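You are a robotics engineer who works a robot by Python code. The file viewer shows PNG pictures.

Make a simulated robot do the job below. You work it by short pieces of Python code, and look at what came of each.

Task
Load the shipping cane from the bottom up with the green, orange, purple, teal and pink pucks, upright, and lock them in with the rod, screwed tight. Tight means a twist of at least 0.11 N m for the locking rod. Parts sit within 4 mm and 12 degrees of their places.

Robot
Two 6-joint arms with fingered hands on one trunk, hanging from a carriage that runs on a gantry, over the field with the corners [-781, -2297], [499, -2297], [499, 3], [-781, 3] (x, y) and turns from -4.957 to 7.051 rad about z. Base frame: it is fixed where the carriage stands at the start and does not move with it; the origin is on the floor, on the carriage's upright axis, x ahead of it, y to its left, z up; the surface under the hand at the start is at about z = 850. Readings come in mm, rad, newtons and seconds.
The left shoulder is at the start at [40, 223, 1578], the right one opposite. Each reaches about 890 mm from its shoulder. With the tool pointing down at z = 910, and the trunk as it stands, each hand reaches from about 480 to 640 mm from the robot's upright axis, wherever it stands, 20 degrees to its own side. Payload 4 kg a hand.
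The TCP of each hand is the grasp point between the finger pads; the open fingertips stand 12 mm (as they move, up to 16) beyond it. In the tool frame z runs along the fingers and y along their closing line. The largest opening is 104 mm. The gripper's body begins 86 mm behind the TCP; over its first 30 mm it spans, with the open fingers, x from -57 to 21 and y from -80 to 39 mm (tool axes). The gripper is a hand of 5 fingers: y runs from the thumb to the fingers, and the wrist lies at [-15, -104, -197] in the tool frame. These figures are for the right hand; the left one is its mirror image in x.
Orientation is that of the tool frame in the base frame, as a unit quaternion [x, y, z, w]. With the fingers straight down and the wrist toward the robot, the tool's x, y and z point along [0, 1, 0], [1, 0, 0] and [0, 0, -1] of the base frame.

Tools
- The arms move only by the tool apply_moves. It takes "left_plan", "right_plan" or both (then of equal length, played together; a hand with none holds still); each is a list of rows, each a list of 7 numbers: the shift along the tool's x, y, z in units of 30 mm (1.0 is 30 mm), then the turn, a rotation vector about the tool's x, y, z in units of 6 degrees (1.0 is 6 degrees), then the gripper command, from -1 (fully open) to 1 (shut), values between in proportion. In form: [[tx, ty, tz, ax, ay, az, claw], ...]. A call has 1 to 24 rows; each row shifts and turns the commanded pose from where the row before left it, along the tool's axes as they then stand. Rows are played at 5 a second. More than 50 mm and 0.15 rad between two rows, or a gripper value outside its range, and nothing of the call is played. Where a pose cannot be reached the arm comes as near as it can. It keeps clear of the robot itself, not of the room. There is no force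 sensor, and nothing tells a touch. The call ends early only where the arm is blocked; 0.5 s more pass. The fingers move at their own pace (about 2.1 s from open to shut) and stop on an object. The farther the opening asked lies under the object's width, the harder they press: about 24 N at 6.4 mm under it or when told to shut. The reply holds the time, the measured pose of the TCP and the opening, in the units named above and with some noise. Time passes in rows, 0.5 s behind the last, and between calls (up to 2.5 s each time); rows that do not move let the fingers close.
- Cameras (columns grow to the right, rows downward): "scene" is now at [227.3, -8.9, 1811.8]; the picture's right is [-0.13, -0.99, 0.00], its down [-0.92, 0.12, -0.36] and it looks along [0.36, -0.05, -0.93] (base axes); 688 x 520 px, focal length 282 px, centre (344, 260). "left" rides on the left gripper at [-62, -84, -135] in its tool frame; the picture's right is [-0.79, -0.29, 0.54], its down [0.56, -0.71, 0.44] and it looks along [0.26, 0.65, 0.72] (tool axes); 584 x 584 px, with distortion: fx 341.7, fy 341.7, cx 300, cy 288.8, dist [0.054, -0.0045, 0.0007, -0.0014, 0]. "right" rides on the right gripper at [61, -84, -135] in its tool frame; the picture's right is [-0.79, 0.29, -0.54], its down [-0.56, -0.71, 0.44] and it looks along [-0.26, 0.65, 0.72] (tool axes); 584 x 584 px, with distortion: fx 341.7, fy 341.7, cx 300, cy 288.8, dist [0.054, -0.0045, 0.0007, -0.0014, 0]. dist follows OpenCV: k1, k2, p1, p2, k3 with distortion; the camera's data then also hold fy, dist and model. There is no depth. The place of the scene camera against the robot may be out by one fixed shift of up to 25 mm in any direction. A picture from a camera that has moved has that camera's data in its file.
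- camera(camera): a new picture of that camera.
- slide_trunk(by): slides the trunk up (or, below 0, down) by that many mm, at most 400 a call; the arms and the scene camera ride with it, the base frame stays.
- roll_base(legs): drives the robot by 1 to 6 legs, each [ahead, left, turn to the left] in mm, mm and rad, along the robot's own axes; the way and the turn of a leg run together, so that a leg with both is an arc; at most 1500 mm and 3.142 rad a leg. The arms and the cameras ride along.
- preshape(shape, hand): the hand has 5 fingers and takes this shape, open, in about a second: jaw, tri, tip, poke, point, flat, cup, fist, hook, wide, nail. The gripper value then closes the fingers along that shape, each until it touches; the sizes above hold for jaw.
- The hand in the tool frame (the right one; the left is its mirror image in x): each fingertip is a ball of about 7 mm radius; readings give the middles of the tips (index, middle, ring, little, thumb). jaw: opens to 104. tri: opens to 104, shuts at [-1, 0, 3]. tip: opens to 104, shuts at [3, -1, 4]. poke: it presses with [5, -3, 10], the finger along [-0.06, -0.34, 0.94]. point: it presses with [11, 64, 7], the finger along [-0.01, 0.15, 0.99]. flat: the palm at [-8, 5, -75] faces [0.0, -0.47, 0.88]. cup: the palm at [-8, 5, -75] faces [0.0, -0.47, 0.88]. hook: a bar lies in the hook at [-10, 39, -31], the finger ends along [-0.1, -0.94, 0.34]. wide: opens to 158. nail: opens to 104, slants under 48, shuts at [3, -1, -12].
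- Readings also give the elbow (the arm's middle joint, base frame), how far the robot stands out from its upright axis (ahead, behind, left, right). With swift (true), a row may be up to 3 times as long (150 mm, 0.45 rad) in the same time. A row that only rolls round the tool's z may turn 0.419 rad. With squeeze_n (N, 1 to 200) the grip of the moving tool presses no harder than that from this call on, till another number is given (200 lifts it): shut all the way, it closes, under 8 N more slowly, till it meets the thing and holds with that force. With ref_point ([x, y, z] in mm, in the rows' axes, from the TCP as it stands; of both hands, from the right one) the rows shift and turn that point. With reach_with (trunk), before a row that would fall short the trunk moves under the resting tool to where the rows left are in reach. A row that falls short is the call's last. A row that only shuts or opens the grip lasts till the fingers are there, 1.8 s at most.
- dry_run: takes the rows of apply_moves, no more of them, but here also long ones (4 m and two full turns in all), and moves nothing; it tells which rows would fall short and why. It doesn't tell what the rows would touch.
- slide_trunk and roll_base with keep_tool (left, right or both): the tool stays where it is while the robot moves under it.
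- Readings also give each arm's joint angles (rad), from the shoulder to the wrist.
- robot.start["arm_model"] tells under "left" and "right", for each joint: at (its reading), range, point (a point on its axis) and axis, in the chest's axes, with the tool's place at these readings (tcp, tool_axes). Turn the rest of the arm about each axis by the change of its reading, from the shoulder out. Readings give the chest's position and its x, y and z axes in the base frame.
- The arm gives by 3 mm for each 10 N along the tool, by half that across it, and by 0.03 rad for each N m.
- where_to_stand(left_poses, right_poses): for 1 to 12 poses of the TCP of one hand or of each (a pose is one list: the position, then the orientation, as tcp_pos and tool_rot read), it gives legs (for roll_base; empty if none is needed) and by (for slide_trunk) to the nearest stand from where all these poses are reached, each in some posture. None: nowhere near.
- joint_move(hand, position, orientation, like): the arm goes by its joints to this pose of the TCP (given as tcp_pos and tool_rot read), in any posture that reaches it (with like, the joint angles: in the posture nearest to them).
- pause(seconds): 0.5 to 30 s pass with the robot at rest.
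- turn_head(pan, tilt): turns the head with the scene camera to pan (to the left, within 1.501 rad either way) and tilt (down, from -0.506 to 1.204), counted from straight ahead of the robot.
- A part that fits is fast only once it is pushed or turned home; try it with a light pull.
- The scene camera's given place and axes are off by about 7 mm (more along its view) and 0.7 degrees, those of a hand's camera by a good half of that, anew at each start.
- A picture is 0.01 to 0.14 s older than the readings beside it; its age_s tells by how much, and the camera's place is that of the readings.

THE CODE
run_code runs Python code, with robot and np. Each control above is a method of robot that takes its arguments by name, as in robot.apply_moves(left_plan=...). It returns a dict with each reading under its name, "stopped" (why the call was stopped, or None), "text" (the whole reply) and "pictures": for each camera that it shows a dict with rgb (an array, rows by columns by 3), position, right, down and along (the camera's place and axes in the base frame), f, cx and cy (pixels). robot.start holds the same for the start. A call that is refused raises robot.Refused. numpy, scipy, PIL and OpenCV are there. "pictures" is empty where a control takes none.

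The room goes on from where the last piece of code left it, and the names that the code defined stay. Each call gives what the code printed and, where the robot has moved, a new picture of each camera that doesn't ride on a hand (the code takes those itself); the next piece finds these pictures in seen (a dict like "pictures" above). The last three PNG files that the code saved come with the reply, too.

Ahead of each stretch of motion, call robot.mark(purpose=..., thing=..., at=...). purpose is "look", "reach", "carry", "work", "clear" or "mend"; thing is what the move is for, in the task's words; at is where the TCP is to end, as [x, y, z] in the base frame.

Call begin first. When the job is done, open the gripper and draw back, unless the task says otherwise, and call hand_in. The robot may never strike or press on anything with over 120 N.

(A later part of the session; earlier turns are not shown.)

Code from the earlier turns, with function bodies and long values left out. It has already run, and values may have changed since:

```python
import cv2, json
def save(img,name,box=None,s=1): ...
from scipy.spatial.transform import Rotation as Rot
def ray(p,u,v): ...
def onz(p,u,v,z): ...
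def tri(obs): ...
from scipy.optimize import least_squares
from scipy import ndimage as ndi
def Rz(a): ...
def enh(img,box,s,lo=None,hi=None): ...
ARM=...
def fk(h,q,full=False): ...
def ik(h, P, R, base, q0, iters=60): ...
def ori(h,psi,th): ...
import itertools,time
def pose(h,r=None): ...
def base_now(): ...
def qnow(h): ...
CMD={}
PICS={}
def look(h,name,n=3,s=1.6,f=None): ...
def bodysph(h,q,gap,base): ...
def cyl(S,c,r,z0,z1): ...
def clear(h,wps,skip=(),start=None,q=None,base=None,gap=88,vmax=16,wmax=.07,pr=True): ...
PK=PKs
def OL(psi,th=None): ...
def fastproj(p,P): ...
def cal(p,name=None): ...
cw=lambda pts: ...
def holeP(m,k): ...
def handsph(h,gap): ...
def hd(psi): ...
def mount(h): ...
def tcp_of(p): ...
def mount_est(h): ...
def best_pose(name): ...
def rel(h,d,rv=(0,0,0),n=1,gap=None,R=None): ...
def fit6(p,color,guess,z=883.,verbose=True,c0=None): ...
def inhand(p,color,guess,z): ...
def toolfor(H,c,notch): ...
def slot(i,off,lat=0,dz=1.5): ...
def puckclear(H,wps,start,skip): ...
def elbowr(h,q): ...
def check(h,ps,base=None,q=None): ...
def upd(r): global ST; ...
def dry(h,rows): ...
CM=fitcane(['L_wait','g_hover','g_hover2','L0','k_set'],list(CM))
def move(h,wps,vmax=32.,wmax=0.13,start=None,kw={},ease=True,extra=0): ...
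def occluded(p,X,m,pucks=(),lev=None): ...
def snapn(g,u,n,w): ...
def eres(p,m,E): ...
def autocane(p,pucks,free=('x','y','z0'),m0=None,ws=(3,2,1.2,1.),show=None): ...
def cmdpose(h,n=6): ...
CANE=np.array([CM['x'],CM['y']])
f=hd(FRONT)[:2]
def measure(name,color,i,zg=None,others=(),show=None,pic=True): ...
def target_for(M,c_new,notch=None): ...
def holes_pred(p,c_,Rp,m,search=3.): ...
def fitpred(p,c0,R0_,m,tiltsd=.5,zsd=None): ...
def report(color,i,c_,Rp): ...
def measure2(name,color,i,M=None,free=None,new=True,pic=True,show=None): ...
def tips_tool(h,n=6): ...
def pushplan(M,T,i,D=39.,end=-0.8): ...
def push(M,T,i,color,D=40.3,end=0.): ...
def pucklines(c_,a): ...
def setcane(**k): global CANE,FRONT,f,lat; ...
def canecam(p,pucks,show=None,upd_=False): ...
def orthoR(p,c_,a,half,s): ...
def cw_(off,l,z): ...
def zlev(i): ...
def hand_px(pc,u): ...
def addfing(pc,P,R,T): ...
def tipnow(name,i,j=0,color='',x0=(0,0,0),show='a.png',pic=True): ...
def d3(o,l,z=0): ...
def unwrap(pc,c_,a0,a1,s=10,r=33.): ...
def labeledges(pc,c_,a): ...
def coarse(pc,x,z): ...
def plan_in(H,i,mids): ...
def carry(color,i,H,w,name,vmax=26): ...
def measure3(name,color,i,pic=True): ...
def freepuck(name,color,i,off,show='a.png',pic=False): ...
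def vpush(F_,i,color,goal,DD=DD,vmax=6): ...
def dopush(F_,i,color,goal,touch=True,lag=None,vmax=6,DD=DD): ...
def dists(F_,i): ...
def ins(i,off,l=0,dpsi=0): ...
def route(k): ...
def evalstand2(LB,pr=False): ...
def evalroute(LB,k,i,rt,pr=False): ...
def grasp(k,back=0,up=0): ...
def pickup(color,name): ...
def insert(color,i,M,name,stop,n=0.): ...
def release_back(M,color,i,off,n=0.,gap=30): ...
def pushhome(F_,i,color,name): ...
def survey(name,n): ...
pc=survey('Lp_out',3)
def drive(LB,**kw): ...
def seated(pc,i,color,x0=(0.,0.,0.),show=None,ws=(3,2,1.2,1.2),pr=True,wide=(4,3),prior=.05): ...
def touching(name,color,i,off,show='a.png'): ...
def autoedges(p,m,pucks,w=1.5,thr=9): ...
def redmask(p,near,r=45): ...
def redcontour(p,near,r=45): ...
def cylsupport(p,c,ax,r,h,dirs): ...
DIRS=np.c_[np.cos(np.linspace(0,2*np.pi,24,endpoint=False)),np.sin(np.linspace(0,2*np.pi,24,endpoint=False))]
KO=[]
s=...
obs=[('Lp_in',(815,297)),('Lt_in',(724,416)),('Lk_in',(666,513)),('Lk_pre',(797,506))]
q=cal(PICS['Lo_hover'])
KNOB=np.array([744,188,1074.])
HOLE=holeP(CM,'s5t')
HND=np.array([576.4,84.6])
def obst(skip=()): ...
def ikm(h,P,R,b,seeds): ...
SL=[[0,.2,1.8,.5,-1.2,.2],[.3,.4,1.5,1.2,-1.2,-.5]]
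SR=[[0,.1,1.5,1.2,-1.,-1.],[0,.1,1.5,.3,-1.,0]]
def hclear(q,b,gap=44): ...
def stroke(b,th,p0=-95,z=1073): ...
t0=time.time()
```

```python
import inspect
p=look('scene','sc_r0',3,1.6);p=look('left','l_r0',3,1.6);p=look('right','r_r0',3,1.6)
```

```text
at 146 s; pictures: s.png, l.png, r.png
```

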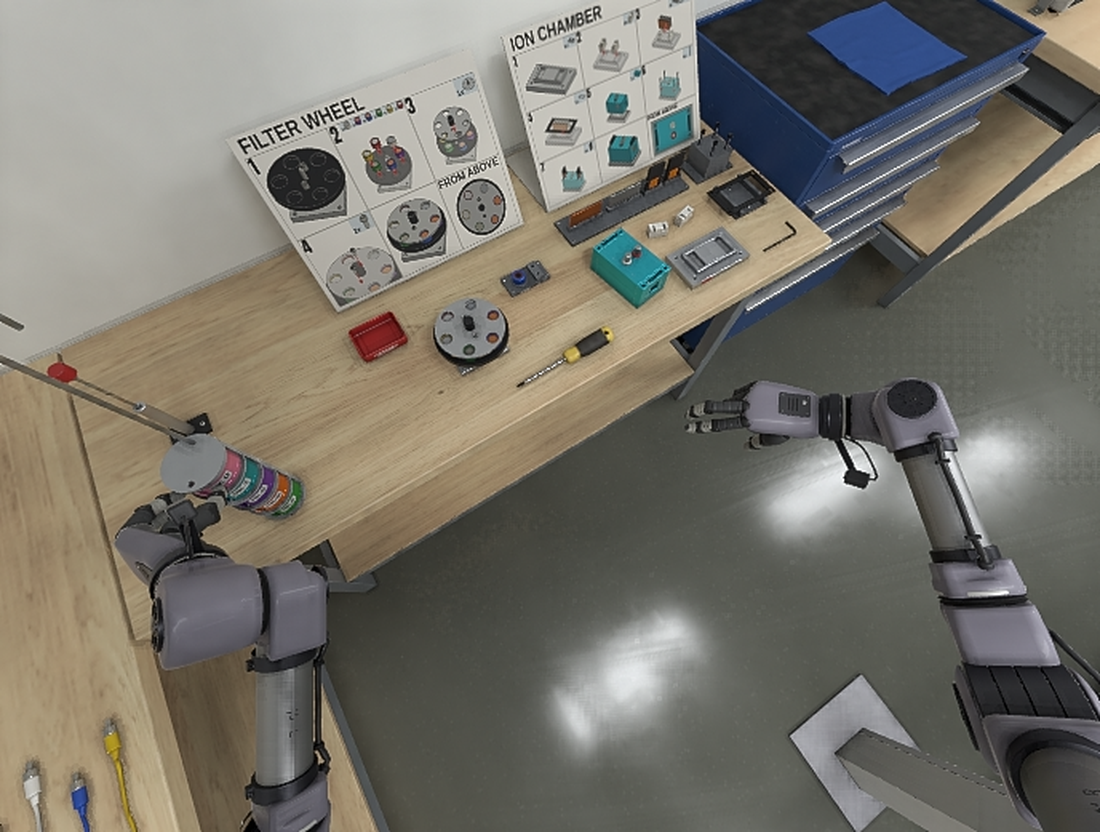

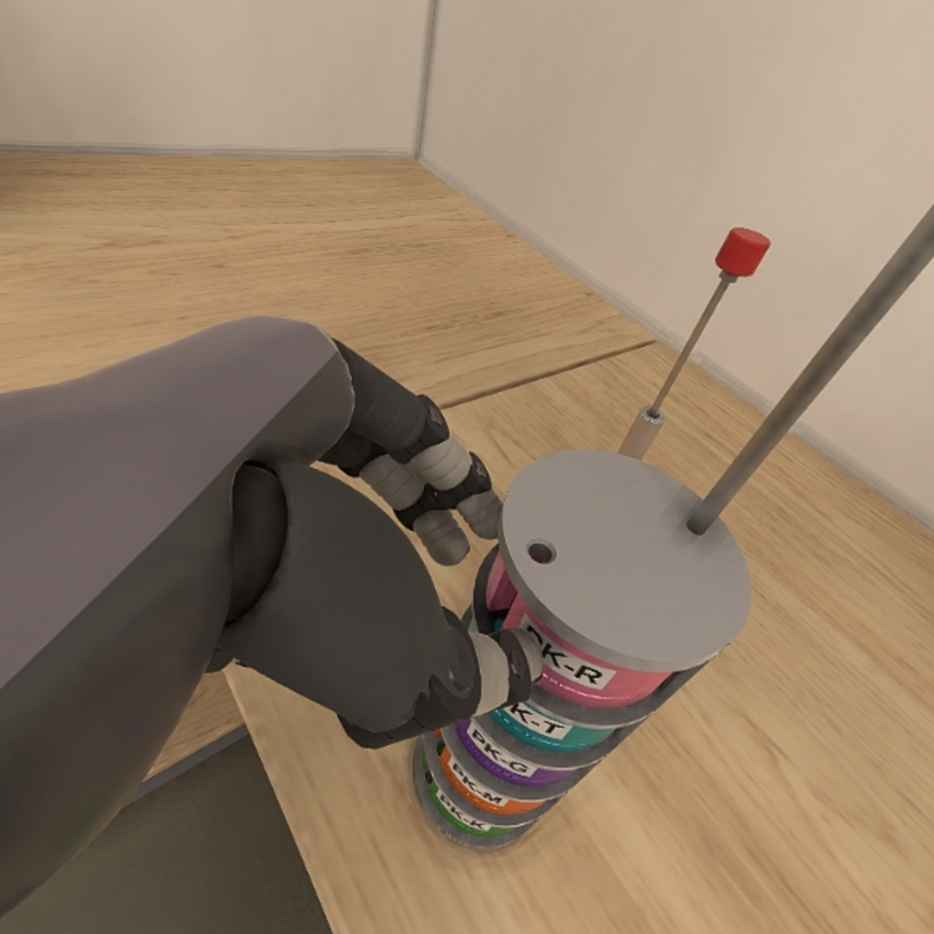

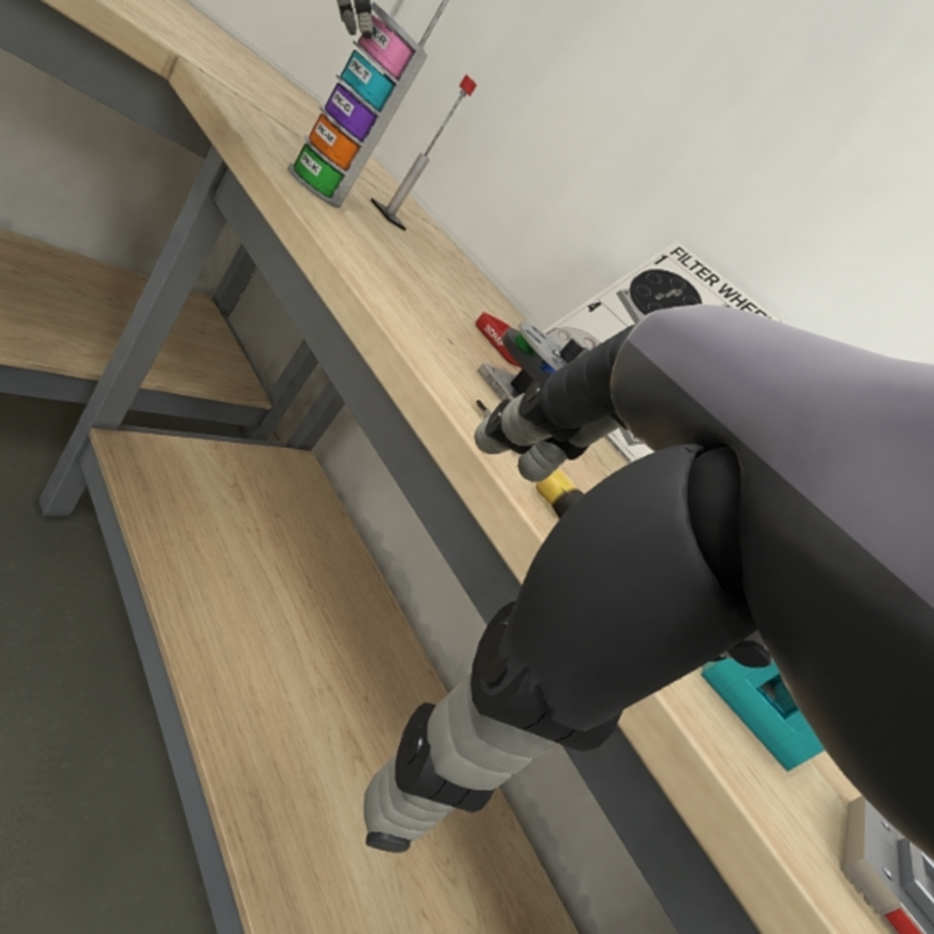

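```python
for h in ARM:
    A=ARM[h];print(h);print(np.round(A['pt'],1));print(np.round(A['ax'],3));print(A['at'],A['tcp'])
def brod(ax,a):
    K=np.array([[0,-ax[2],ax[1]],[ax[2],0,-ax[0]],[-ax[1],ax[0],0]])
    return np.eye(3)+np.sin(a)[:,None,None]*K+(1-np.cos(a))[:,None,None]*(K@K)
def bfk(h,q):
    A=ARM[h];N=len(q);R=np.tile(np.eye(3),(N,1,1));t=np.zeros((N,3));pts=[];axs=[]
    for i in range(6):
        pts.append(R@A['pt'][i]+t);axs.append(R@A['ax'][i])
        Ri=brod(A['ax'][i],q[:,i]-A['at'][i]);ti=A['pt'][i]-Ri@A['pt'][i]
        t=np.einsum('nij,nj->ni',R,ti)+t;R=R@Ri
    return R@A['tcp']+t,R@A['R'],np.stack(pts,1),np.stack(axs,1)
def bik(h,P,R,B,q0,iters=25):
    # P,R one pose (or N); B: N x 4 stands
    N=len(B);Bz=brod(np.array([0,0,1.]),B[:,2]);p=np.einsum('nji,nj->ni',Bz,np.asarray(P,float)-B[:,[0,1,3]]);Rt=Bz.transpose(0,2,1)@R
    q=np.broadcast_to(np.asarray(q0,float),(N,6)).copy();lo,hi=ARM[h]['rng'].T
    for it in range(iters):
        a,b,pts,axs=bfk(h,q)
        e=np.c_[(p-a)/300,Rot.from_matrix(Rt@b.transpose(0,2,1)).as_rotvec()]
        Jt=np.concatenate([np.cross(axs,a[:,None]-pts)/300,axs],2)
        d=np.linalg.solve(Jt@Jt.transpose(0,2,1)+1e-3*np.eye(6),Jt@e[:,:,None])[:,:,0]
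        d*=np.minimum(1,.5/np.maximum(np.abs(d).max(1),1e-9))[:,None];q=np.clip(q+d,lo,hi)
    ok=np.abs(e).max(1)<4e-3
    return q,np.where(ok,np.minimum(q-lo,hi-q).min(1),-1)
import time
xs=np.arange(0,500,50);ys=np.arange(-550,4,50);hs=np.arange(-.4,1.81,.2);zs=[1430,1500,1560,1620]
B=np.array([(x,y,h_,z) for x in xs for y in ys for h_ in hs for z in zs],float)
dist=np.hypot(B[:,0]-HOLE[0],B[:,1]-HOLE[1]);bear=np.arctan2(HOLE[1]-B[:,1],HOLE[0]-B[:,0])-B[:,2]
B=B[(dist>330)&(dist<760)&(bear>-.5)&(bear<.9)];print(len(B))
t0=time.time();q,m=bik('left',np.r_[HOLE[:2],1073],OL(-70,90),B,[0,.2,1.8,-1,-1.,1.5]);print(time.time()-t0,(m>0.05).sum())
q2,m2=bik('left',np.r_[HOLE[:2],1073],OL(-70,90),B,[0,.2,1.8,1,1.,-.5]);print((m2>0.05).sum())
for qq,mm in ((q,m),(q2,m2)):
    for i in np.argsort(-mm)[:6]: print(B[i],np.round(qq[i],2),round(mm[i],2))
```

```text
left
[[  40.   152.4    0. ]
 [  40.   223.     0. ]
 [  78.1  290.2 -336.7]
 [ 178.2  285.6 -311.2]
 [ 362.1  327.2 -199.5]
 [ 395.2  327.2 -243.4]]
[[ 0.   -1.    0.  ]
 [ 1.    0.    0.02]
 [ 0.01 -0.98 -0.2 ]
 [-0.85  0.1  -0.51]
 [-0.08 -0.99 -0.06]
 [-0.6  -0.    0.8 ]]
[ 0.02  0.2   2.1   0.16 -1.47  0.1 ] [ 466.6  312.2 -396.7]
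right
[[  40.  -152.3    0. ]
 [  40.  -223.     0. ]
 [ 209.8 -141.8 -289.7]
 [ 293.  -120.6 -347.2]
 [ 504.3 -146.6 -399.3]
 [ 537.4 -146.6 -443.2]]
[[ 0.   -1.    0.  ]
 [-0.91  0.   -0.43]
 [ 0.1  -0.97 -0.21]
 [ 0.94  0.16 -0.3 ]
 [ 0.22 -0.96  0.16]
 [ 0.6   0.   -0.8 ]]
[ 0.44 -0.24  0.81 -0.4  -0.64  0.28] [ 608.7 -131.6 -596.5]
2640
1.5179839134216309 770
76
[ 150.  -550.     0.2 1500. ] [ 0.05  0.83  1.56  0.73 -0.98  0.17] 0.95
[ 150.  -550.     0.2 1560. ] [ 0.09  0.71  1.4   0.68 -0.89  0.05] 0.9
[ 450.  -550.     0.6 1620. ] [-0.13  0.71  1.53  0.95 -0.79 -0.39] 0.9
[ 300.  -550.     0.4 1560. ] [-0.1   0.77  1.63  0.77 -0.87 -0.02] 0.89
[  50. -450.    0. 1560.] [-0.02  0.69  1.53  0.45 -0.91  0.41] 0.88
[ 400.  -550.     0.6 1560. ] [-0.04  0.7   1.66  0.84 -0.96 -0.24] 0.86
[ 450. -550.    1. 1560.] [ 0.41  0.19  1.35  0.6  -1.27 -0.72] 0.38
[ 450. -550.    1. 1620.] [ 0.43  0.17  1.14  0.62 -1.11 -0.83] 0.36
[ 450. -500.    1. 1620.] [ 0.27  0.14  1.38  0.55 -1.16 -0.75] 0.33
[ 300.  -550.     0.8 1620. ] [ 0.52  0.13  1.    0.49 -0.97 -0.65] 0.32
[ 400. -550.    1. 1560.] [ 0.49  0.09  1.24  0.49 -1.24 -0.72] 0.28
[ 400. -550.    1. 1620.] [ 0.52  0.08  1.02  0.53 -1.06 -0.82] 0.27
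at 146 s; pictures: none, as the robot has not moved
```

```python
t0=time.time()
xs=np.arange(0,500,35);ys=np.arange(-600,4,35);hs=np.arange(-.2,1.81,.1);zs=[1400,1470,1540,1610]
B=np.array([(x,y,h_,z) for x in xs for y in ys for h_ in hs for z in zs],float)
dist=np.hypot(B[:,0]-HOLE[0],B[:,1]-HOLE[1]);bear=np.arctan2(HOLE[1]-B[:,1],HOLE[0]-B[:,0])-B[:,2]
B=B[(dist>380)&(dist<760)&(bear>-.25)&(bear<.45)];print(len(B))
# right-hand steady margin
RM={}
for dpsi in (20,40,60,80,100):
  for th in (10,30):
    Rr=np.array([ori('right',np.degrees(b[2])+dpsi,th) for b in B])
    RM[dpsi,th]=bik('right',np.r_[CANE,965],Rr,B,[0,0.1,1.5,0.3,-1.,0],20)
    print(dpsi,th,(RM[dpsi,th][1]>.05).sum(),round(time.time()-t0))
```

```text
5292
20 10 15 2
20 30 4 5
40 10 39 7
40 30 61 9
60 10 1098 12
60 30 713 15
80 10 1246 18
80 30 1264 20
100 10 1054 23
100 30 1310 26
at 146 s; pictures: none, as the robot has not moved
```

```python
keys=list(RM);Mr=np.array([RM[k][1] for k in keys]);best=Mr.max(0);sel=np.where(best>.08)[0];B2=B[sel];print(len(B2))
def bstroke(B2,th,z=1073,p0=-110,lo=-125,hi=15,step=10):
    P=np.r_[HOLE[:2],z];q,m=bik('left',P,OL(p0,th),B2,[0,.2,1.8,.7,-1.,0],20);out={p0:(q,m)}
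    for sg in (1,-1):
        qq=q;mm=m
        for psi in np.arange(p0+sg*step,hi+1 if sg>0 else lo-1,sg*step):
            q2,m2=bik('left',P,OL(psi,th),B2,qq,8);m2=np.where(np.abs(q2-qq).max(1)>.7,-1,m2);out[int(psi)]=(q2,m2);qq=q2
    ks=sorted(out);return np.array(ks),np.array([out[k][1] for k in ks]),np.array([out[k][0] for k in ks])
def longest(ks,M,thr=.05):
    res=[]
    for j in range(M.shape[1]):
        ok=M[:,j]>thr;b=(0,0,0);i=0
        while i<len(ok):
            if ok[i]:
                k=i
                while k+1<len(ok) and ok[k+1]: k+=1
                if ks[k]-ks[i]>b[0]: b=(ks[k]-ks[i],ks[i],ks[k])
                i=k
            i+=1
        res.append(b)
    return np.array(res)
SS={}
for th in (90,70,50):
    ks,M,Q=bstroke(B2,th);L=longest(ks,M);SS[th]=(ks,M,Q,L)
    print('pitch',th)
    for j in np.argsort(-(L[:,0]+best[sel]*20))[:10]: print(np.round(B2[j],2),L[j],keys[Mr[:,sel[j]].argmax()],round(best[sel[j]],2))
```

```text
2054
pitch 90
[ 385.  -320.     1.5 1400. ] [0 0 0] (100, 10) 0.53
[ 280.  -250.     1.2 1400. ] [0 0 0] (100, 10) 0.51
[ 210.  -145.     0.9 1400. ] [0 0 0] (100, 10) 0.5
[ 420.  -390.     1.6 1400. ] [0 0 0] (100, 10) 0.5
[ 140.   -40.     0.6 1400. ] [0 0 0] (100, 10) 0.5
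[ 315.  -285.     1.3 1400. ] [0 0 0] (100, 10) 0.49
[ 350.  -425.     1.5 1400. ] [0 0 0] (100, 10) 0.49
[ 490.  -285.     1.7 1400. ] [0 0 0] (100, 10) 0.49
[ 385.  -355.     1.5 1400. ] [0 0 0] (100, 10) 0.49
[ 350.  -320.     1.4 1400. ] [0 0 0] (100, 10) 0.49
pitch 70
[ 455.  -460.     1.3 1470. ] [  30 -100  -70] (100, 10) 0.09
[ 350.  -425.     1.1 1470. ] [  30 -110  -80] (100, 10) 0.08
[ 245. -460.    1. 1400.] [  20 -110  -90] (100, 10) 0.11
[ 105.  -355.     0.7 1400. ] [  20 -120 -100] (100, 10) 0.09
[ 385.  -320.     1.5 1400. ] [0 0 0] (100, 10) 0.53
[ 280.  -250.     1.2 1400. ] [0 0 0] (100, 10) 0.51
[ 210.  -145.     0.9 1400. ] [0 0 0] (100, 10) 0.5
[ 420.  -390.     1.6 1400. ] [0 0 0] (100, 10) 0.5
[ 140.   -40.     0.6 1400. ] [0 0 0] (100, 10) 0.5
[ 315.  -285.     1.3 1400. ] [0 0 0] (100, 10) 0.49
pitch 50
[ 385.  -355.     1.1 1540. ] [  70 -110  -40] (100, 10) 0.11
[ 455.  -285.     1.2 1610. ] [  70 -100  -30] (80, 10) 0.1
[ 420.  -355.     1.2 1540. ] [  60 -100  -40] (100, 10) 0.12
[ 490.  -285.     1.3 1610. ] [ 60 -90 -30] (80, 10) 0.11
[ 245.  -355.     0.9 1470. ] [  60 -120  -60] (100, 10) 0.1
[ 210.  -320.     0.8 1470. ] [  60 -120  -60] (100, 10) 0.09
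[ 175.  -285.     0.7 1540. ] [  60 -120  -60] (80, 10) 0.09
[ 350.  -425.     1.1 1470. ] [  60 -100  -40] (100, 10) 0.08
[ 455.  -355.     1.3 1540. ] [ 50 -90 -40] (100, 10) 0.14
[ 385.  -425.     1.2 1470. ] [ 50 -90 -40] (100, 10) 0.11
at 146 s; pictures: none, as the robot has not moved
```

```python
def stand(fw,la,hd_,z,at=None):
    at=HOLE[:2] if at is None else at
    return np.r_[at-Rz(hd_)[:2,:2]@[fw,la],hd_,z]
rowsB=[(fw,la,h_,z) for fw in (380,440,500,560,620) for la in (60,100,140,180,220,280) for h_ in (0,.3,.6,.9,1.2) for z in (1380,1460,1540,1620)]
B3=np.array([stand(*r) for r in rowsB]);okb=(B3[:,0]<=499)&(B3[:,1]<=3);rowsB=np.array(rowsB)[okb];B3=B3[okb]
for th in (90,70,50):
    ks,M,Q=bstroke(B3,th,p0=-95,lo=-125,hi=15);L=longest(ks,M)
    print('pitch',th)
    for la in (60,100,140,180,220,280):
        idx=np.where(rowsB[:,1]==la)[0];o=idx[np.argsort(-L[idx,0])[:3]]
        print(la,[(rowsB[j].tolist(),L[j].tolist()) for j in o])
# right hand reach across
rb=[(fw,la,0,z) for fw in (380,440,500,560,620) for la in range(-20,161,20) for z in (1380,1460,1540,1620)]
B4=np.array([stand(*r,at=CANE) for r in rb]);rb=np.array(rb)
for dpsi in (90,105,120):
  for th in (0,15):
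    for zz in (930,1010):
      q,m=bik('right',np.r_[CANE,zz],ori('right',dpsi,th),B4,[0,0.1,1.5,0.3,-1.,0],25)
      print(dpsi,th,zz,{z:[int(rb[(m>.03)&(rb[:,3]==z)&(rb[:,0]==fw),1].max(initial=-99)) for fw in (380,440,500,560,620)] for z in (1380,1460,1540,1620)})
```

```text
pitch 90
60 [([380.0, 60.0, 0.3, 1380.0], [0, 0, 0]), ([380.0, 60.0, 0.3, 1460.0], [0, 0, 0]), ([380.0, 60.0, 0.3, 1540.0], [0, 0, 0])]
100 [([560.0, 100.0, 1.2, 1620.0], [30, -125, -95]), ([620.0, 100.0, 1.2, 1460.0], [20, -125, -105]), ([620.0, 100.0, 0.9, 1540.0], [20, -125, -105])]
140 [([620.0, 140.0, 1.2, 1460.0], [60, -125, -65]), ([560.0, 140.0, 1.2, 1620.0], [60, -125, -65]), ([500.0, 140.0, 1.2, 1540.0], [50, -125, -75])]
180 [([560.0, 180.0, 1.2, 1540.0], [80, -125, -45]), ([620.0, 180.0, 1.2, 1460.0], [80, -125, -45]), ([560.0, 180.0, 1.2, 1620.0], [80, -125, -45])]
220 [([560.0, 220.0, 0.9, 1620.0], [90, -125, -35]), ([620.0, 220.0, 0.9, 1540.0], [90, -125, -35]), ([500.0, 220.0, 0.9, 1620.0], [80, -125, -45])]
280 [([560.0, 280.0, 0.9, 1620.0], [140, -125, 15]), ([620.0, 280.0, 0.9, 1540.0], [130, -115, 15]), ([620.0, 280.0, 0.6, 1620.0], [130, -115, 15])]
pitch 70
60 [([560.0, 60.0, 1.2, 1620.0], [10, -85, -75]), ([560.0, 60.0, 0.9, 1620.0], [10, -105, -95]), ([620.0, 60.0, 1.2, 1460.0], [10, -95, -85])]
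100 [([500.0, 100.0, 0.9, 1620.0], [60, -125, -65]), ([500.0, 100.0, 1.2, 1620.0], [60, -115, -55]), ([560.0, 100.0, 1.2, 1460.0], [60, -115, -55])]
140 [([440.0, 140.0, 1.2, 1620.0], [90, -125, -35]), ([500.0, 140.0, 0.9, 1620.0], [80, -125, -45]), ([500.0, 140.0, 1.2, 1620.0], [80, -115, -35])]
180 [([500.0, 180.0, 0.9, 1620.0], [100, -125, -25]), ([380.0, 180.0, 0.9, 1620.0], [90, -125, -35]), ([500.0, 180.0, 0.9, 1540.0], [90, -125, -35])]
220 [([380.0, 220.0, 0.9, 1620.0], [110, -125, -15]), ([440.0, 220.0, 0.9, 1620.0], [110, -125, -15]), ([500.0, 220.0, 0.9, 1540.0], [110, -125, -15])]
280 [([440.0, 280.0, 0.9, 1620.0], [140, -125, 15]), ([500.0, 280.0, 0.9, 1540.0], [130, -115, 15]), ([560.0, 280.0, 0.9, 1540.0], [130, -115, 15])]
pitch 50
60 [([440.0, 60.0, 1.2, 1620.0], [70, -105, -35]), ([440.0, 60.0, 0.9, 1620.0], [60, -115, -55]), ([500.0, 60.0, 0.9, 1540.0], [60, -115, -55])]
100 [([380.0, 100.0, 0.9, 1620.0], [80, -125, -45]), ([380.0, 100.0, 1.2, 1620.0], [80, -105, -25]), ([440.0, 100.0, 1.2, 1620.0], [80, -105, -25])]
140 [([440.0, 140.0, 1.2, 1620.0], [100, -105, -5]), ([380.0, 140.0, 0.9, 1620.0], [90, -115, -25]), ([500.0, 140.0, 0.9, 1540.0], [90, -115, -25])]
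180 [([380.0, 180.0, 0.9, 1620.0], [100, -115, -15]), ([380.0, 180.0, 0.6, 1620.0], [100, -125, -25]), ([440.0, 180.0, 0.6, 1620.0], [100, -125, -25])]
220 [([380.0, 220.0, 0.9, 1620.0], [120, -115, 5]), ([440.0, 220.0, 0.9, 1620.0], [120, -115, 5]), ([440.0, 220.0, 0.6, 1620.0], [110, -125, -15])]
280 [([380.0, 280.0, 0.6, 1620.0], [140, -125, 15]), ([440.0, 280.0, 0.6, 1620.0], [130, -115, 15]), ([380.0, 280.0, 0.6, 1540.0], [120, -115, 5])]
90 0 930 {1380: [20, 20, 40, 60, 40], 1460: [60, 60, 80, -99, -99], 1540: [-20, -99, -99, -99, -99], 1620: [-99, -99, -99, -99, -99]}
90 0 1010 {1380: [0, 0, 20, 20, 40], 1460: [20, 20, 40, 60, 40], 1540: [60, 60, 80, -99, -99], 1620: [-20, -99, -99, -99, -99]}
90 15 930 {1380: [-20, 0, 0, 20, 40], 1460: [20, 20, 40, 60, -99], 1540: [60, 60, -99, -99, -99], 1620: [-99, -99, -99, -99, -99]}
90 15 1010 {1380: [-99, -20, -20, 0, 0], 1460: [-20, 0, 0, 20, 40], 1540: [20, 20, 40, 60, -99], 1620: [60, 60, -99, -99, -99]}
105 0 930 {1380: [40, 60, 80, 100, -99], 1460: [80, 100, -99, -99, -99], 1540: [-99, -99, -99, -99, -99], 1620: [-99, -99, -99, -99, -99]}
105 0 1010 {1380: [20, 40, 40, 60, 80], 1460: [40, 60, 80, 100, -99], 1540: [80, 100, -99, -99, -99], 1620: [-99, -99, -99, -99, -99]}
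105 15 930 {1380: [20, 20, 40, 60, -99], 1460: [40, 40, 60, -99, -99], 1540: [80, -99, -99, -99, -99], 1620: [-99, -99, -99, -99, -99]}
105 15 1010 {1380: [0, 0, 20, 40, 40], 1460: [20, 20, 40, 60, -99], 1540: [40, 40, 60, -99, -99], 1620: [80, -99, -99, -99, -99]}
120 0 930 {1380: [60, 80, 100, -99, -99], 1460: [80, -99, -99, -99, -99], 1540: [-99, -99, -99, -99, -99], 1620: [-99, -99, -99, -99, -99]}
120 0 1010 {1380: [40, 60, 60, 80, -99], 1460: [60, 80, 100, -99, -99], 1540: [80, -99, -99, -99, -99], 1620: [-99, -99, -99, -99, -99]}
120 15 930 {1380: [40, 40, 60, 20, -99], 1460: [60, 60, -99, -99, -99], 1540: [-99, -99, -99, -99, -99], 1620: [-99, -99, -99, -99, -99]}
120 15 1010 {1380: [20, 20, 40, 60, -99], 1460: [40, 40, 60, 20, -99], 1540: [60, 60, -99, -99, -99], 1620: [-99, -99, -99, -99, -99]}
at 146 s; pictures: none, as the robot has not moved
```

```python
t0=time.time()
rb=np.array([(fw,la,0,z) for fw in range(300,621,20) for la in range(40,131,10) for z in range(1380,1621,20)],float)
B4=np.array([stand(*r,at=CANE) for r in rb])
RR={}
for dpsi in (95,110,125):
  for th in (-12,5):
    for zz in (1010,):
      RR[dpsi,th,zz]=bik('right',np.r_[CANE,zz],ori('right',dpsi,th),B4,[0,0.1,1.2,0.1,-1.,0],22)
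      print(dpsi,th,zz,{int(la):int((RR[dpsi,th,zz][1][rb[:,1]==la]>.05).sum()) for la in np.unique(rb[:,1])},round(time.time()-t0))
keys=list(RR);Mr=np.array([RR[k][1] for k in keys]);best=Mr.max(0)
cand=[]
for fw in np.unique(rb[:,0]):
    for z in np.unique(rb[:,3]):
        idx=np.where((rb[:,0]==fw)&(rb[:,3]==z)&(best>.05))[0]
        if len(idx): j=idx[rb[idx,1].argmax()];cand.append(j)
print(len(cand))
C5=[(j,h_) for j in cand for h_ in (.5,.7,.9,1.1,1.3)];B5=np.array([stand(rb[j,0],rb[j,1],h_,rb[j,3],at=CANE) for j,h_ in C5]);ok=(B5[:,0]<=499)&(B5[:,1]<=3);C5=[c for c,o in zip(C5,ok) if o];B5=B5[ok]
for th in (70,55,40,20):
    ks,M,Q=bstroke(B5,th,z=1070,p0=-80,lo=-120,hi=15,step=5);L=longest(ks,M,.04)
    print('pitch',th,round(time.time()-t0))
    for i in np.argsort(-L[:,0])[:6]: j,h_=C5[i];print(np.round(B5[i],2),rb[j,:2],L[i],keys[Mr[:,j].argmax()],round(best[j],2))
```

```text
95 -12 1010 {40: 106, 50: 87, 60: 66, 70: 44, 80: 24, 90: 7, 100: 0, 110: 0, 120: 0, 130: 0} 1
95 5 1010 {40: 94, 50: 68, 60: 48, 70: 29, 80: 13, 90: 4, 100: 0, 110: 0, 120: 0, 130: 0} 2
110 -12 1010 {40: 99, 50: 90, 60: 75, 70: 57, 80: 37, 90: 17, 100: 0, 110: 0, 120: 0, 130: 0} 3
110 5 1010 {40: 119, 50: 97, 60: 72, 70: 47, 80: 29, 90: 8, 100: 0, 110: 0, 120: 0, 130: 0} 4
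125 -12 1010 {40: 69, 50: 67, 60: 55, 70: 39, 80: 20, 90: 4, 100: 0, 110: 0, 120: 0, 130: 0} 5
125 5 1010 {40: 96, 50: 78, 60: 57, 70: 33, 80: 11, 90: 0, 100: 0, 110: 0, 120: 0, 130: 0} 6
176
pitch 70 11
[ 487.12 -471.07    1.3  1460.  ] [560.  90.] [  85 -120  -35] (110, 5, 1010) 0.05
[ 488.19 -429.85    1.3  1540.  ] [520.  80.] [  80 -120  -40] (95, 5, 1010) 0.06
[ 482.84 -449.12    1.3  1520.  ] [540.  80.] [  75 -115  -40] (95, 5, 1010) 0.05
[ 472.14 -487.66    1.3  1420.  ] [580.  80.] [  75 -115  -40] (95, -12, 1010) 0.05
[ 421.75 -358.18    1.1  1580.  ] [460.  90.] [  70 -120  -50] (95, 5, 1010) 0.06
[ 472.14 -487.66    1.3  1440.  ] [580.  80.] [  70 -110  -40] (110, 5, 1010) 0.07
pitch 55 15
[ 421.75 -358.18    1.1  1580.  ] [460.  90.] [  95 -120  -25] (95, 5, 1010) 0.06
[ 494.6  -369.36    1.3  1560.  ] [460.  70.] [  90 -115  -25] (95, 5, 1010) 0.06
[ 498.89 -391.31    1.3  1560.  ] [480.  80.] [  90 -105  -15] (95, 5, 1010) 0.05
[ 394.54 -411.65    1.1  1500.  ] [520.  90.] [  90 -115  -25] (110, 5, 1010) 0.06
[ 489.25 -388.63    1.3  1540.  ] [480.  70.] [  90 -115  -25] (95, 5, 1010) 0.05
[ 403.77 -371.47    1.1  1560.  ] [480.  80.] [  90 -120  -30] (95, 5, 1010) 0.05
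pitch 40 19
[ 458.04 -286.88    1.1  1620.  ] [380.  90.] [ 115 -120   -5] (95, 5, 1010) 0.06
[ 440.06 -300.17    1.1  1600.  ] [400.  80.] [ 105 -115  -10] (95, 5, 1010) 0.06
[ 384.49 -261.01    0.9  1620.  ] [380.  90.] [ 100 -120  -20] (95, 5, 1010) 0.06
[ 467.11 -269.06    1.1  1620.  ] [360.  90.] [ 100 -105   -5] (95, 5, 1010) 0.05
[ 359.62 -292.34    0.9  1600.  ] [420.  90.] [ 100 -120  -20] (95, 5, 1010) 0.05
[ 430.83 -340.35    1.1  1560.  ] [440.  90.] [ 100 -110  -10] (110, 5, 1010) 0.06
pitch 20 23
[ 396.92 -245.34    0.9  1600.  ] [360.  90.] [ 120 -110   10] (110, 5, 1010) 0.05
[ 341.69 -187.62    0.7  1620.  ] [340.  80.] [ 115 -120   -5] (110, 5, 1010) 0.08
[ 401.52 -223.46    0.9  1620.  ] [340.  80.] [ 115 -110    5] (110, 5, 1010) 0.08
[ 434.22 -198.34    0.9  1620.  ] [300.  90.] [ 110 -105    5] (110, 5, 1010) 0.05
[ 421.78 -214.01    0.9  1620.  ] [320.  90.] [ 110 -105    5] (110, 5, 1010) 0.06
[ 363.43 -182.39    0.7  1620.  ] [320.  90.] [ 110 -115   -5] (110, 5, 1010) 0.06
at 146 s; pictures: none, as the robot has not moved
```

```python
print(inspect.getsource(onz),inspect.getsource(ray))
pc=cal(PICS['sc_r0'])
for nm,px,z in [('back edge a',(0,372),851),('back edge b',(275,243),851),('poster BL',(338,310),851),('poster BR',(523,226),851),('poster2 BL',(548,210),851),('post',(860,745),0),('corner',(70,395),851),('tray',(378,336),870),('wheel',(471,330),905)]:
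    print(nm,np.round(onz(pc,np.array(px)/1.6,z)))
for px in [(224,139),(470,47)]:
    print([np.round(onz(pc,np.array(px)/1.6,z)).tolist() for z in (1050,1100,1150,1200,1250)])
pr=cal(PICS['r_r0'])
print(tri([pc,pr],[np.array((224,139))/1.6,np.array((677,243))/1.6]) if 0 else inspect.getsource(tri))
```

```text
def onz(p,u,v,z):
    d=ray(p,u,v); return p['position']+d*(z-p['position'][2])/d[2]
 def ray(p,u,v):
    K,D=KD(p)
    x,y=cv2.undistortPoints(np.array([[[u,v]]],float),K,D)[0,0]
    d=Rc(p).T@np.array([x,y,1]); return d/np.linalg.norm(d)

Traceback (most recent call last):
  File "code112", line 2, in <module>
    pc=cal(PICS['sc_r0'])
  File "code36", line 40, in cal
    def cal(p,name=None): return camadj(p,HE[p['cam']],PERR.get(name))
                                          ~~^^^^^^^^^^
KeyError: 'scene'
at 146 s; pictures: none, as the robot has not moved
```

```python
pc=PICS['sc_r0']
for nm,px,z in [('back edge a',(0,372),851),('back edge b',(275,243),851),('poster BL',(338,310),851),('poster BR',(523,226),851),('poster2 BL',(548,210),851),('post',(860,745),0),('corner',(70,395),851),('tray',(378,336),870),('wheel',(471,330),905),('knob',(62,372),1074)]:
    print(nm,np.round(onz(pc,*np.array(px)/1.6,z)))
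for px in [(224,139),(470,47)]:
    print([np.round(onz(pc,*np.array(px)/1.6,z)).tolist() for z in (1050,1100,1150,1200,1250)])
```

```text
back edge a [1063.  487.  851.]
back edge b [1080.  -64.  851.]
poster BL [ 847. -112.  851.]
poster BR [ 833. -540.  851.]
poster2 BL [ 842. -610.  851.]
post [-692. -742.    0.]
corner [941. 384. 851.]
tray [ 734. -155.  870.]
wheel [ 628. -307.  905.]
knob [ 760.  221. 1074.]
[[1120.0, -102.0, 1050.0], [1037.0, -109.0, 1100.0], [954.0, -117.0, 1150.0], [872.0, -124.0, 1200.0], [789.0, -132.0, 1250.0]]
[[1111.0, -598.0, 1050.0], [1029.0, -562.0, 1100.0], [947.0, -526.0, 1150.0], [865.0, -491.0, 1200.0], [783.0, -455.0, 1250.0]]
at 146 s; pictures: none, as the robot has not moved
```

```python
t0=time.time()
rb=np.array([(fw,la,h_,z) for fw in range(380,501,20) for la in (60,70,80,90) for h_ in (.9,1.,1.1,1.2) for z in (1540,1565,1590,1615)],float)
B4=np.array([stand(*r,at=CANE) for r in rb]);ok=B4[:,0]<490;rb=rb[ok];B4=B4[ok]
RR={}
for dpsi in (90,100,110):
  for th in (0,10,20):
      RR[dpsi,th]=bik('right',np.r_[CANE,1010],np.array([ori('right',np.degrees(b[2])+dpsi,th) for b in B4]),B4,[0,0.1,1.2,0.1,-1.,0],25)
keys=list(RR);Mr=np.array([np.where(RR[k][0][:,2]>.45,RR[k][1],-1) for k in keys]);best=Mr.max(0);s=np.where(best>.045)[0]
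ks,M,Q=bstroke(B4[s],50,z=1070,p0=-80,lo=-120,hi=15,step=5);L=longest(ks,M,.04)
up={psi:np.minimum(bik('left',np.r_[HOLE[:2],1290],OL(psi,55),B4[s],[0,.2,1.8,.7,-1.,0],25)[1],bik('left',np.r_[HOLE[:2],1073],OL(psi,55),B4[s],[0,.2,1.8,.7,-1.,0],25)[1]) for psi in (-110,-95,-80,-65)}
for i in np.argsort(-L[:,0]-best[s]*100)[:16]:
    j=s[i];k=keys[Mr[:,j].argmax()];print(np.round(B4[j],2),rb[j,:2],L[i],k,round(best[j],2),np.round(RR[k][0][j],2),'up',[round(up[p][i],2) for p in up])
```

```text
[ 479.82 -309.2     1.2  1615.  ] [400.  80.] [ 105 -120  -15] (100, 10) 0.06 [ 0.23 -0.13  0.68  1.69 -1.01 -0.8 ] up [np.float64(-1.0), np.float64(-1.0), np.float64(-1.0), np.float64(0.08)]
[ 440.06 -300.17    1.1  1615.  ] [400.  80.] [ 100 -120  -20] (100, 10) 0.06 [ 0.23 -0.13  0.68  1.69 -1.01 -0.8 ] up [np.float64(-1.0), np.float64(-1.0), np.float64(-1.0), np.float64(0.12)]
[ 465.33 -346.49    1.2  1590.  ] [440.  80.] [ 100 -115  -15] (100, 10) 0.05 [ 0.27 -0.14  0.73  1.63 -0.99 -0.68] up [np.float64(-1.0), np.float64(-1.0), np.float64(-1.0), np.float64(0.05)]
[ 421.91 -335.82    1.1  1590.  ] [440.  80.] [ 100 -120  -20] (100, 10) 0.05 [ 0.27 -0.14  0.73  1.63 -0.99 -0.68] up [np.float64(-1.0), np.float64(-1.0), np.float64(-1.0), np.float64(0.09)]
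[ 421.75 -358.18    1.1  1565.  ] [460.  90.] [ 100 -120  -20] (90, 0) 0.05 [ 0.29 -0.14  0.62  1.95 -0.97 -0.82] up [np.float64(-1.0), np.float64(-1.0), np.float64(-1.0), np.float64(0.08)]
[ 467.4  -368.75    1.2  1565.  ] [460.  90.] [ 100 -115  -15] (90, 0) 0.05 [ 0.29 -0.14  0.62  1.95 -0.97 -0.82] up [np.float64(-1.0), np.float64(-1.0), np.float64(-1.0), np.float64(0.04)]
[ 463.25 -324.22    1.2  1590.  ] [420.  70.] [  95 -115  -20] (90, 0) 0.08 [ 0.24 -0.11  0.59  2.01 -1.03 -0.9 ] up [np.float64(-1.0), np.float64(-1.0), np.float64(-1.0), np.float64(0.02)]
[ 403.93 -349.11    1.1  1565.  ] [460.  70.] [  95 -120  -25] (110, 10) 0.08 [ 0.46 -0.11  0.54  1.56 -1.14 -0.66] up [np.float64(-1.0), np.float64(-1.0), np.float64(-1.0), np.float64(0.04)]
[ 431.15 -295.63    1.1  1615.  ] [400.  70.] [  95 -120  -25] (100, 10) 0.07 [ 0.21 -0.12  0.71  1.69 -1.02 -0.78] up [np.float64(-1.0), np.float64(-1.0), np.float64(-1.0), np.float64(0.09)]
[ 470.5  -305.58    1.2  1615.  ] [400.  70.] [  95 -115  -20] (100, 10) 0.07 [ 0.21 -0.12  0.71  1.69 -1.02 -0.78] up [np.float64(-1.0), np.float64(-1.0), np.float64(-1.0), np.float64(0.05)]
[ 472.57 -327.85    1.2  1590.  ] [420.  80.] [  95 -110  -15] (90, 0) 0.07 [ 0.26 -0.12  0.54  2.02 -1.03 -0.94] up [np.float64(-1.0), np.float64(-1.0), np.float64(-1.0), np.float64(0.04)]
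[ 413.   -331.28    1.1  1590.  ] [440.  70.] [  95 -120  -25] (100, 10) 0.07 [ 0.26 -0.12  0.76  1.63 -1.   -0.67] up [np.float64(-1.0), np.float64(-1.0), np.float64(-1.0), np.float64(0.07)]
[ 456.01 -342.86    1.2  1590.  ] [440.  70.] [  95 -115  -20] (100, 10) 0.07 [ 0.26 -0.12  0.76  1.63 -1.   -0.67] up [np.float64(-1.0), np.float64(-1.0), np.float64(-1.0), np.float64(0.03)]
[ 412.84 -353.64    1.1  1565.  ] [460.  80.] [  95 -120  -25] (110, 10) 0.06 [ 0.49 -0.13  0.48  1.57 -1.13 -0.7 ] up [np.float64(-1.0), np.float64(-1.0), np.float64(-1.0), np.float64(0.06)]
[ 458.08 -365.13    1.2  1565.  ] [460.  80.] [  95 -110  -15] (110, 10) 0.06 [ 0.49 -0.13  0.48  1.57 -1.13 -0.7 ] up [np.float64(-1.0), np.float64(-1.0), np.float64(-1.0), np.float64(0.02)]
[ 422.07 -313.46    1.1  1615.  ] [420.  70.] [  95 -120  -25] (90, 10) 0.06 [ 0.16 -0.13  0.78  1.8  -0.88 -0.82] up [np.float64(-1.0), np.float64(-1.0), np.float64(-1.0), np.float64(0.11)]
at 146 s; pictures: none, as the robot has not moved
```

```python
BB=(440.,-300.,1.1,1615.)
def tonow(P,R,b):
    n=base_now();D=Rz(n[2]-b[2]);return D@(np.array(P,float)-[b[0],b[1],b[3]])+[n[0],n[1],n[3]],D@R
def longrows(h,ps,start,g=0.):
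    rows=[];P,R=start
    for P2,R2 in ps:
        rows.append([*map(float,R.T@(P2-P)/30),*map(float,Rot.from_matrix(R.T@R2).as_rotvec()/np.radians(6)),g]);P,R=P2,R2
    return rows
PR_,RR_=pose('right');print(PR_,CMD['right'][0]);CMD['right']=(np.r_[CMD['right'][0][:2],PR_[2]],CMD['right'][1])
Lp=[(np.r_[HOLE[:2],1290],OL(-60,55)),(np.r_[HOLE[:2],1290],OL(-60,55)),(np.r_[HOLE[:2],1073],OL(-60,55)),(np.r_[HOLE[:2],1070],OL(-118,50)),(np.r_[HOLE[:2],1070],OL(-70,50)),(np.r_[HOLE[:2],1070],OL(-35,50)),(np.r_[HOLE[:2],1070],OL(-20,50)),(np.r_[HOLE[:2],1070],OL(-10,50)),(np.r_[HOLE[:2],1070],OL(0,50))]
Rr=ori('right',163,10);Pg=np.r_[CANE,1010]
Rp=[(Pg-Rr[:,2]*110,ori('right',150,20)),(Pg-Rr[:,2]*90,Rr)]+[(Pg,Rr)]*7
a=longrows('left',[tonow(*p,BB) for p in Lp],CMD['left']);b=longrows('right',[tonow(*p,BB) for p in Rp],CMD['right'])
print(robot.dry_run(left_plan=a,right_plan=b)['text'])
print(robot.dry_run(left_plan=a)['text'])
print(robot.dry_run(right_plan=b[:3]+[[0,0,.33,0,0,0,0]]*6)['text'])
```

```text
[ 245.1 -553.5  922.5] [ 562.22 -178.01  975.  ]
left hand would fall short: row 8, 9 (row 8: the arm would meet the robot's body; short by 0.0 mm and 0.07 rad; another posture of the arm reaches the last pose; with reach_with the robot looks for a place from which the rows are in reach)
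right hand would fall short: row 1, 2, 3 (row 1: joint 4 at its end (1 is at the shoulder); short by 102.0 mm and 0.75 rad; another posture of the arm reaches the last pose; with reach_with the robot looks for a place from which the rows are in reach)
left fingertips at the last pose, as now bent (base frame): [[396.0, -162.0, 848.0], [395.0, -149.0, 837.0], [365.0, -100.0, 872.0], [361.0, -83.0, 867.0], [351.0, -157.0, 844.0]]
right fingertips at the last pose, as now bent (base frame): [[132.0, -469.0, 794.0], [130.0, -472.0, 773.0], [44.0, -448.0, 768.0], [34.0, -451.0, 753.0], [67.0, -371.0, 783.0]]
left hand would fall short: row 8, 9 (row 8: the arm would meet the robot's body; short by 0.0 mm and 0.07 rad; another posture of the arm reaches the last pose; with reach_with the robot looks for a place from which the rows are in reach)
left fingertips at the last pose, as now bent (base frame): [[396.0, -162.0, 848.0], [395.0, -149.0, 837.0], [365.0, -100.0, 872.0], [361.0, -83.0, 867.0], [351.0, -157.0, 844.0]]
right hand would fall short: row 1, 2, 3 (row 1: joint 4 at its end (1 is at the shoulder); short by 101.0 mm and 0.733 rad; another posture of the arm reaches the last pose; with reach_with the robot looks for a place from which the rows are in reach)
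right fingertips at the last pose, as now bent (base frame): [[181.0, -438.0, 783.0], [180.0, -441.0, 763.0], [94.0, -417.0, 757.0], [84.0, -420.0, 743.0], [117.0, -340.0, 773.0]]
at 146 s; pictures: scene
```

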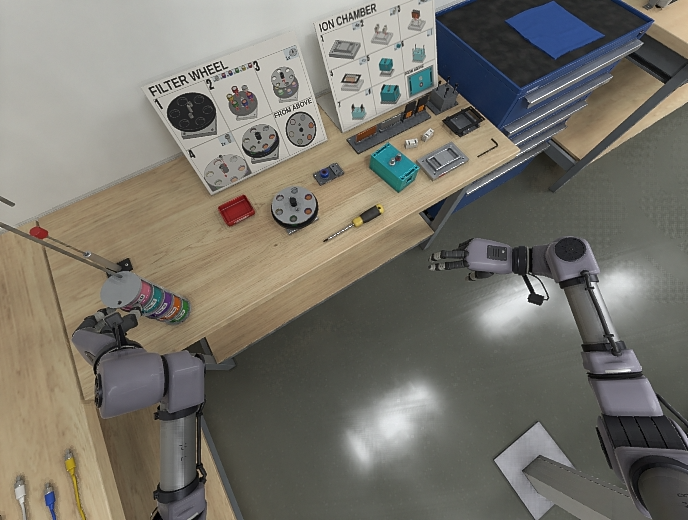

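```python
CMD['right']=pose('right');print(cmdpose('right'),CMD['right'][0]);CMD['right']=(cmdpose('right')[0],CMD['right'][1])
Lp=Lp[:7];Rp=Rp[:7]
a=longrows('left',[tonow(*p,BB) for p in Lp],CMD['left']);b=longrows('right',[tonow(*p,BB) for p in Rp],CMD['right'])
print(robot.dry_run(left_plan=a,right_plan=b)['text'])
print(robot.dry_run(right_plan=b[:3]+[[0,0,.33,0,0,0,0]]*6)['text'])
for P,R in Rp[:3]: print(ik('right',P,R,BB,[.2,-.1,.7,1.7,-1,-.8]))
```

```text
(array([ 244.22, -553.94,  921.79]), array([0.17, 0.14, 0.18])) [ 245.1 -553.5  922.5]
every row is in reach
left fingertips at the last pose, as now bent (base frame): [[392.0, -169.0, 848.0], [396.0, -157.0, 837.0], [384.0, -100.0, 872.0], [387.0, -83.0, 867.0], [351.0, -149.0, 844.0]]
right fingertips at the last pose, as now bent (base frame): [[422.0, -192.0, 794.0], [423.0, -195.0, 773.0], [343.0, -237.0, 768.0], [338.0, -245.0, 753.0], [308.0, -164.0, 784.0]]
right hand would fall short: row 8, 9 (row 8: the arm is stretched; short by 11.0 mm and 0.0 rad; no clear posture reaches the last pose from here; with reach_with the robot looks for a place from which the rows are in reach)
right fingertips at the last pose, as now bent (base frame): [[437.0, -136.0, 784.0], [438.0, -139.0, 763.0], [359.0, -180.0, 757.0], [353.0, -189.0, 743.0], [323.0, -108.0, 773.0]]
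(array([-0.08, -0.04,  1.32,  1.46, -0.79, -0.41]), np.True_, np.float64(0.1540874516708985))
(array([ 0.16,  0.01,  0.88,  1.7 , -1.09, -0.63]), np.True_, np.float64(0.1971447669040954))
(array([ 0.22, -0.13,  0.68,  1.69, -1.01, -0.8 ]), np.True_, np.float64(0.05937307392212349))
at 146 s; pictures: scene
```

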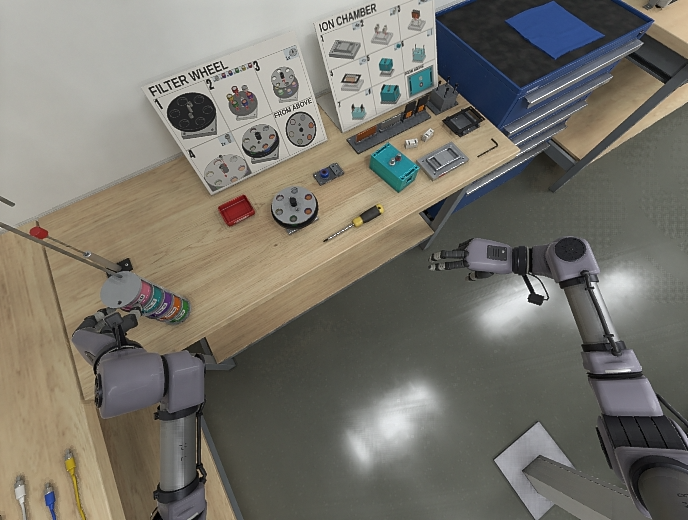

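```python
BB=tuple(stand(400,87,1.1,1615,at=CANE));AA=(300.,-230.,.45,1615.);print(np.round(BB,2))
def room(S):
    # posters and wall
    x,y,z,r=S.T;face=835+(np.clip(z,851,1165)-851)*.37
    dp=np.sqrt(np.maximum(face-x,0)**2*.88+np.maximum(y+105,0)**2+np.maximum(z-1170,0)**2)-r
    return round(dp.min()),round((1062-x-r).min())
def arc(a,b,n=12):
    a=np.array(a,float);b=np.array(b,float);th=b[2]-a[2];d=Rz(-a[2])[:2,:2]@(b[:2]-a[:2])
    V=lambda t:np.array([[np.sin(t),-(1-np.cos(t))],[1-np.cos(t),np.sin(t)]])/t
    v=np.linalg.solve(V(th),d)
    return [(*(a[:2]+Rz(a[2])[:2,:2]@(V(th*u)@v*u)),a[2]+th*u,b[3]) for u in np.linspace(1e-4,1,n)]
def sweep(h,q,gap,a,b,skip=()):
    res={};rm=[]
    for bs in arc(a,b):
        S,nh=bodysph(h,q,gap,bs);rm.append(room(S))
        for k,v in obst(skip).items(): res[k]=min(res.get(k,999),round(cyl(S,*v).min()))
    print(h,{k:v for k,v in res.items() if v<120},'poster/wall',np.min(rm,0),'ymax',round(max(b_[1] for b_ in arc(a,b))),'xmax',round(max(b_[0] for b_ in arc(a,b))))
P0,R0=CMD['left'];Pb=P0+d3(45,0,0);b0=base_now()
ql,_,_=ik('left',Pb,R0,b0,qnow('left'));qr=qnow('right')
sweep('left',ql,30,b0,AA);sweep('right',qr,100,b0,AA)
# left reach at AA
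PL,RL=fk('left',ql);D=Rz(AA[2]);PL=D@PL+[AA[0],AA[1],AA[3]];RL=D@RL;print('left at AA',PL,np.degrees(np.arctan2(RL[1,2],RL[0,2])))
for psi in (-50,-65,-80,-95):
  for th in (55,65):
    R=OL(psi,th);print(psi,th,end=' ')
    q,e,res,bad,mm=clear('left',[(KNOB-R[:,2]*70,R,44),(KNOB,R,44),(KNOB+[0,0,216],R,44)],skip=('rod',),start=(PL,RL),q=ql,base=AA,gap=30,pr=False);print(bad,round(mm,2),np.round(q,2),{k:v[0] for k,v in res.items() if v[0]<100})
PRr,RRr=fk('right',qr);PRr=D@PRr+[AA[0],AA[1],AA[3]];RRr=D@RRr;print('right at AA',PRr)
Rr=ori('right',163,10);Pg=np.r_[CANE,1010]
def tob(P,R,b,n):
    D=Rz(n[2]-b[2]);return D@(np.array(P,float)-[b[0],b[1],b[3]])+[n[0],n[1],n[3]],D@R
Ppre,Rpre=tob(Pg-Rr[:,2]*90,Rr,BB,AA);print('right pre at AA',Ppre)
q,e,res,bad,mm=clear('right',[(Ppre,Rpre,104)],start=(PRr,RRr),q=qr,base=AA,gap=104);print(res)
sweep('right',q,104,AA,BB,skip=('rod',))
```

```text
[ 446.3  -303.35    1.1  1615.  ]
left {'handle': 96, 'hook': 99} poster/wall [500 562] ymax -85 xmax 300
right {} poster/wall [ 56 145] ymax -85 xmax 300
left at AA [ 454.24  291.72 1256.07] 30.707673495554918
-50 55 0 0.18 [ 0.31 -0.01  1.91  0.29 -1.41  0.53] {'handle': 17.4, 'hook': 13.2}
-50 65 0 0.07 [ 0.36 -0.12  1.87  0.07 -1.5   0.42] {'handle': -13.6, 'hook': -16.6}
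-65 55 0 0.27 [ 0.37  0.11  1.83  0.59 -1.46  0.36] {'handle': 52.4, 'hook': 48.9}
-65 65 0 0.19 [ 0.41 -0.    1.83  0.35 -1.55  0.26] {'handle': 20.5, 'hook': 16.5}
-80 55 0 0.27 [ 0.47  0.18  1.69  0.83 -1.54  0.15] {'handle': 73.9, 'hook': 73.3}
-80 65 0 0.25 [ 0.48  0.09  1.74  0.6  -1.61  0.07] {'handle': 45.9, 'hook': 42.9}
-95 55 0 0.27 [ 0.59  0.2   1.51  0.98 -1.67 -0.08] {'handle': 64.2, 'hook': 63.8}
-95 65 0 0.27 [ 0.57  0.13  1.61  0.78 -1.69 -0.14] {'handle': 52.0, 'hook': 54.6}
right at AA [ 839.71 -312.79 1148.13]
right pre at AA [ 674.13  -49.6  1025.63]
n 24 bad 0 margin 0.18 q [ 0.16 -0.01  0.88  1.69 -1.08 -0.63] {}
{'cane': (143.7, 23, 20), 'handle': (161.4, 23, 0), 'hook': (247.0, 21, 0), 'rod': (183.0, 23, 0), 'wheel': (80.7, 23, 67), 'tray': (106.8, 23, 48), 'table': (128.3, 23, 46)}
right {'cane': 57, 'handle': 72, 'wheel': 81, 'tray': 107} poster/wall [ 65 203] ymax -230 xmax 446
at 146 s; pictures: none, as the robot has not moved
```

```python
AA=(265.,-200.,.38,1615.)
for th in (50,55,60,65): print(th,[(psi,[round(float(ik('left',np.r_[HOLE[:2],z],OL(psi,th),BB,[0,0,1.9,.5,-1.6,.3])[2]),2) for z in (1290,1180,1073)]) for psi in (-45,-55,-65,-75)])
robot.mark(purpose='clear',thing='pink puck',at=[float(x) for x in Pb])
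move('left',[(Pb,R0,30)],start=CMD['left'])
pc=survey('fin5',5)
```

```text
50 [(-45, [0.17, 0.24, 0.23]), (-55, [0.24, 0.28, 0.26]), (-65, [0.21, 0.29, 0.26]), (-75, [0.1, 0.24, 0.25])]
55 [(-45, [0.15, 0.16, 0.18]), (-55, [0.21, 0.22, 0.21]), (-65, [0.15, 0.24, 0.23]), (-75, [0.05, 0.23, 0.22])]
60 [(-45, [0.04, 0.09, 0.12]), (-55, [0.13, 0.15, 0.17]), (-65, [0.08, 0.18, 0.19]), (-75, [0.01, 0.2, 0.19])]
65 [(-45, [0.0, 0.0, 0.07]), (-55, [0.03, 0.07, 0.11]), (-65, [0.02, 0.12, 0.14]), (-75, [0.0, 0.14, 0.16])]
left 2 rows; at [ 473.1  125.5 1031.9] err [1.96 0.27 1.43] rot err deg [-0.14  0.35  0.06] gap 28.8 margin 0.26 elbow 267
cane {'x': 549.72, 'y': 94.36, 'z0': 856.56} n 202 med res 0.10
cane {'x': 549.71, 'y': 94.38, 'z0': 856.57, 'front': 161.02} n 201 med res 0.10
green seated: off 0.33 lat -0.75 notch 1.0 deg; notch centre at rod: lat -1.27; n {'b': (31, 34), 's': (0, 0), 'n': (16, 21), 'l': (19, 19)}
orange seated: off -0.18 lat -0.61 notch -2.5 deg; notch centre at rod: lat 0.62; n {'b': (30, 30), 's': (0, 0), 'n': (17, 27), 'l': (21, 21)}
purple seated: off -0.70 lat -0.46 notch -1.6 deg; notch centre at rod: lat 0.31; n {'b': (24, 25), 's': (0, 0), 'n': (15, 21), 'l': (24, 24)}
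teal seated: off -0.23 lat 0.06 notch -0.2 deg; notch centre at rod: lat 0.16; n {'b': (33, 33), 's': (0, 4), 'n': (16, 31), 'l': (26, 26)}
pink seated: off -0.07 lat 0.45 notch -0.6 deg; notch centre at rod: lat 0.74; n {'b': (22, 30), 's': (8, 8), 'n': (19, 37), 'l': (26, 26)}
at 146 s; pictures: scene, l.png
```

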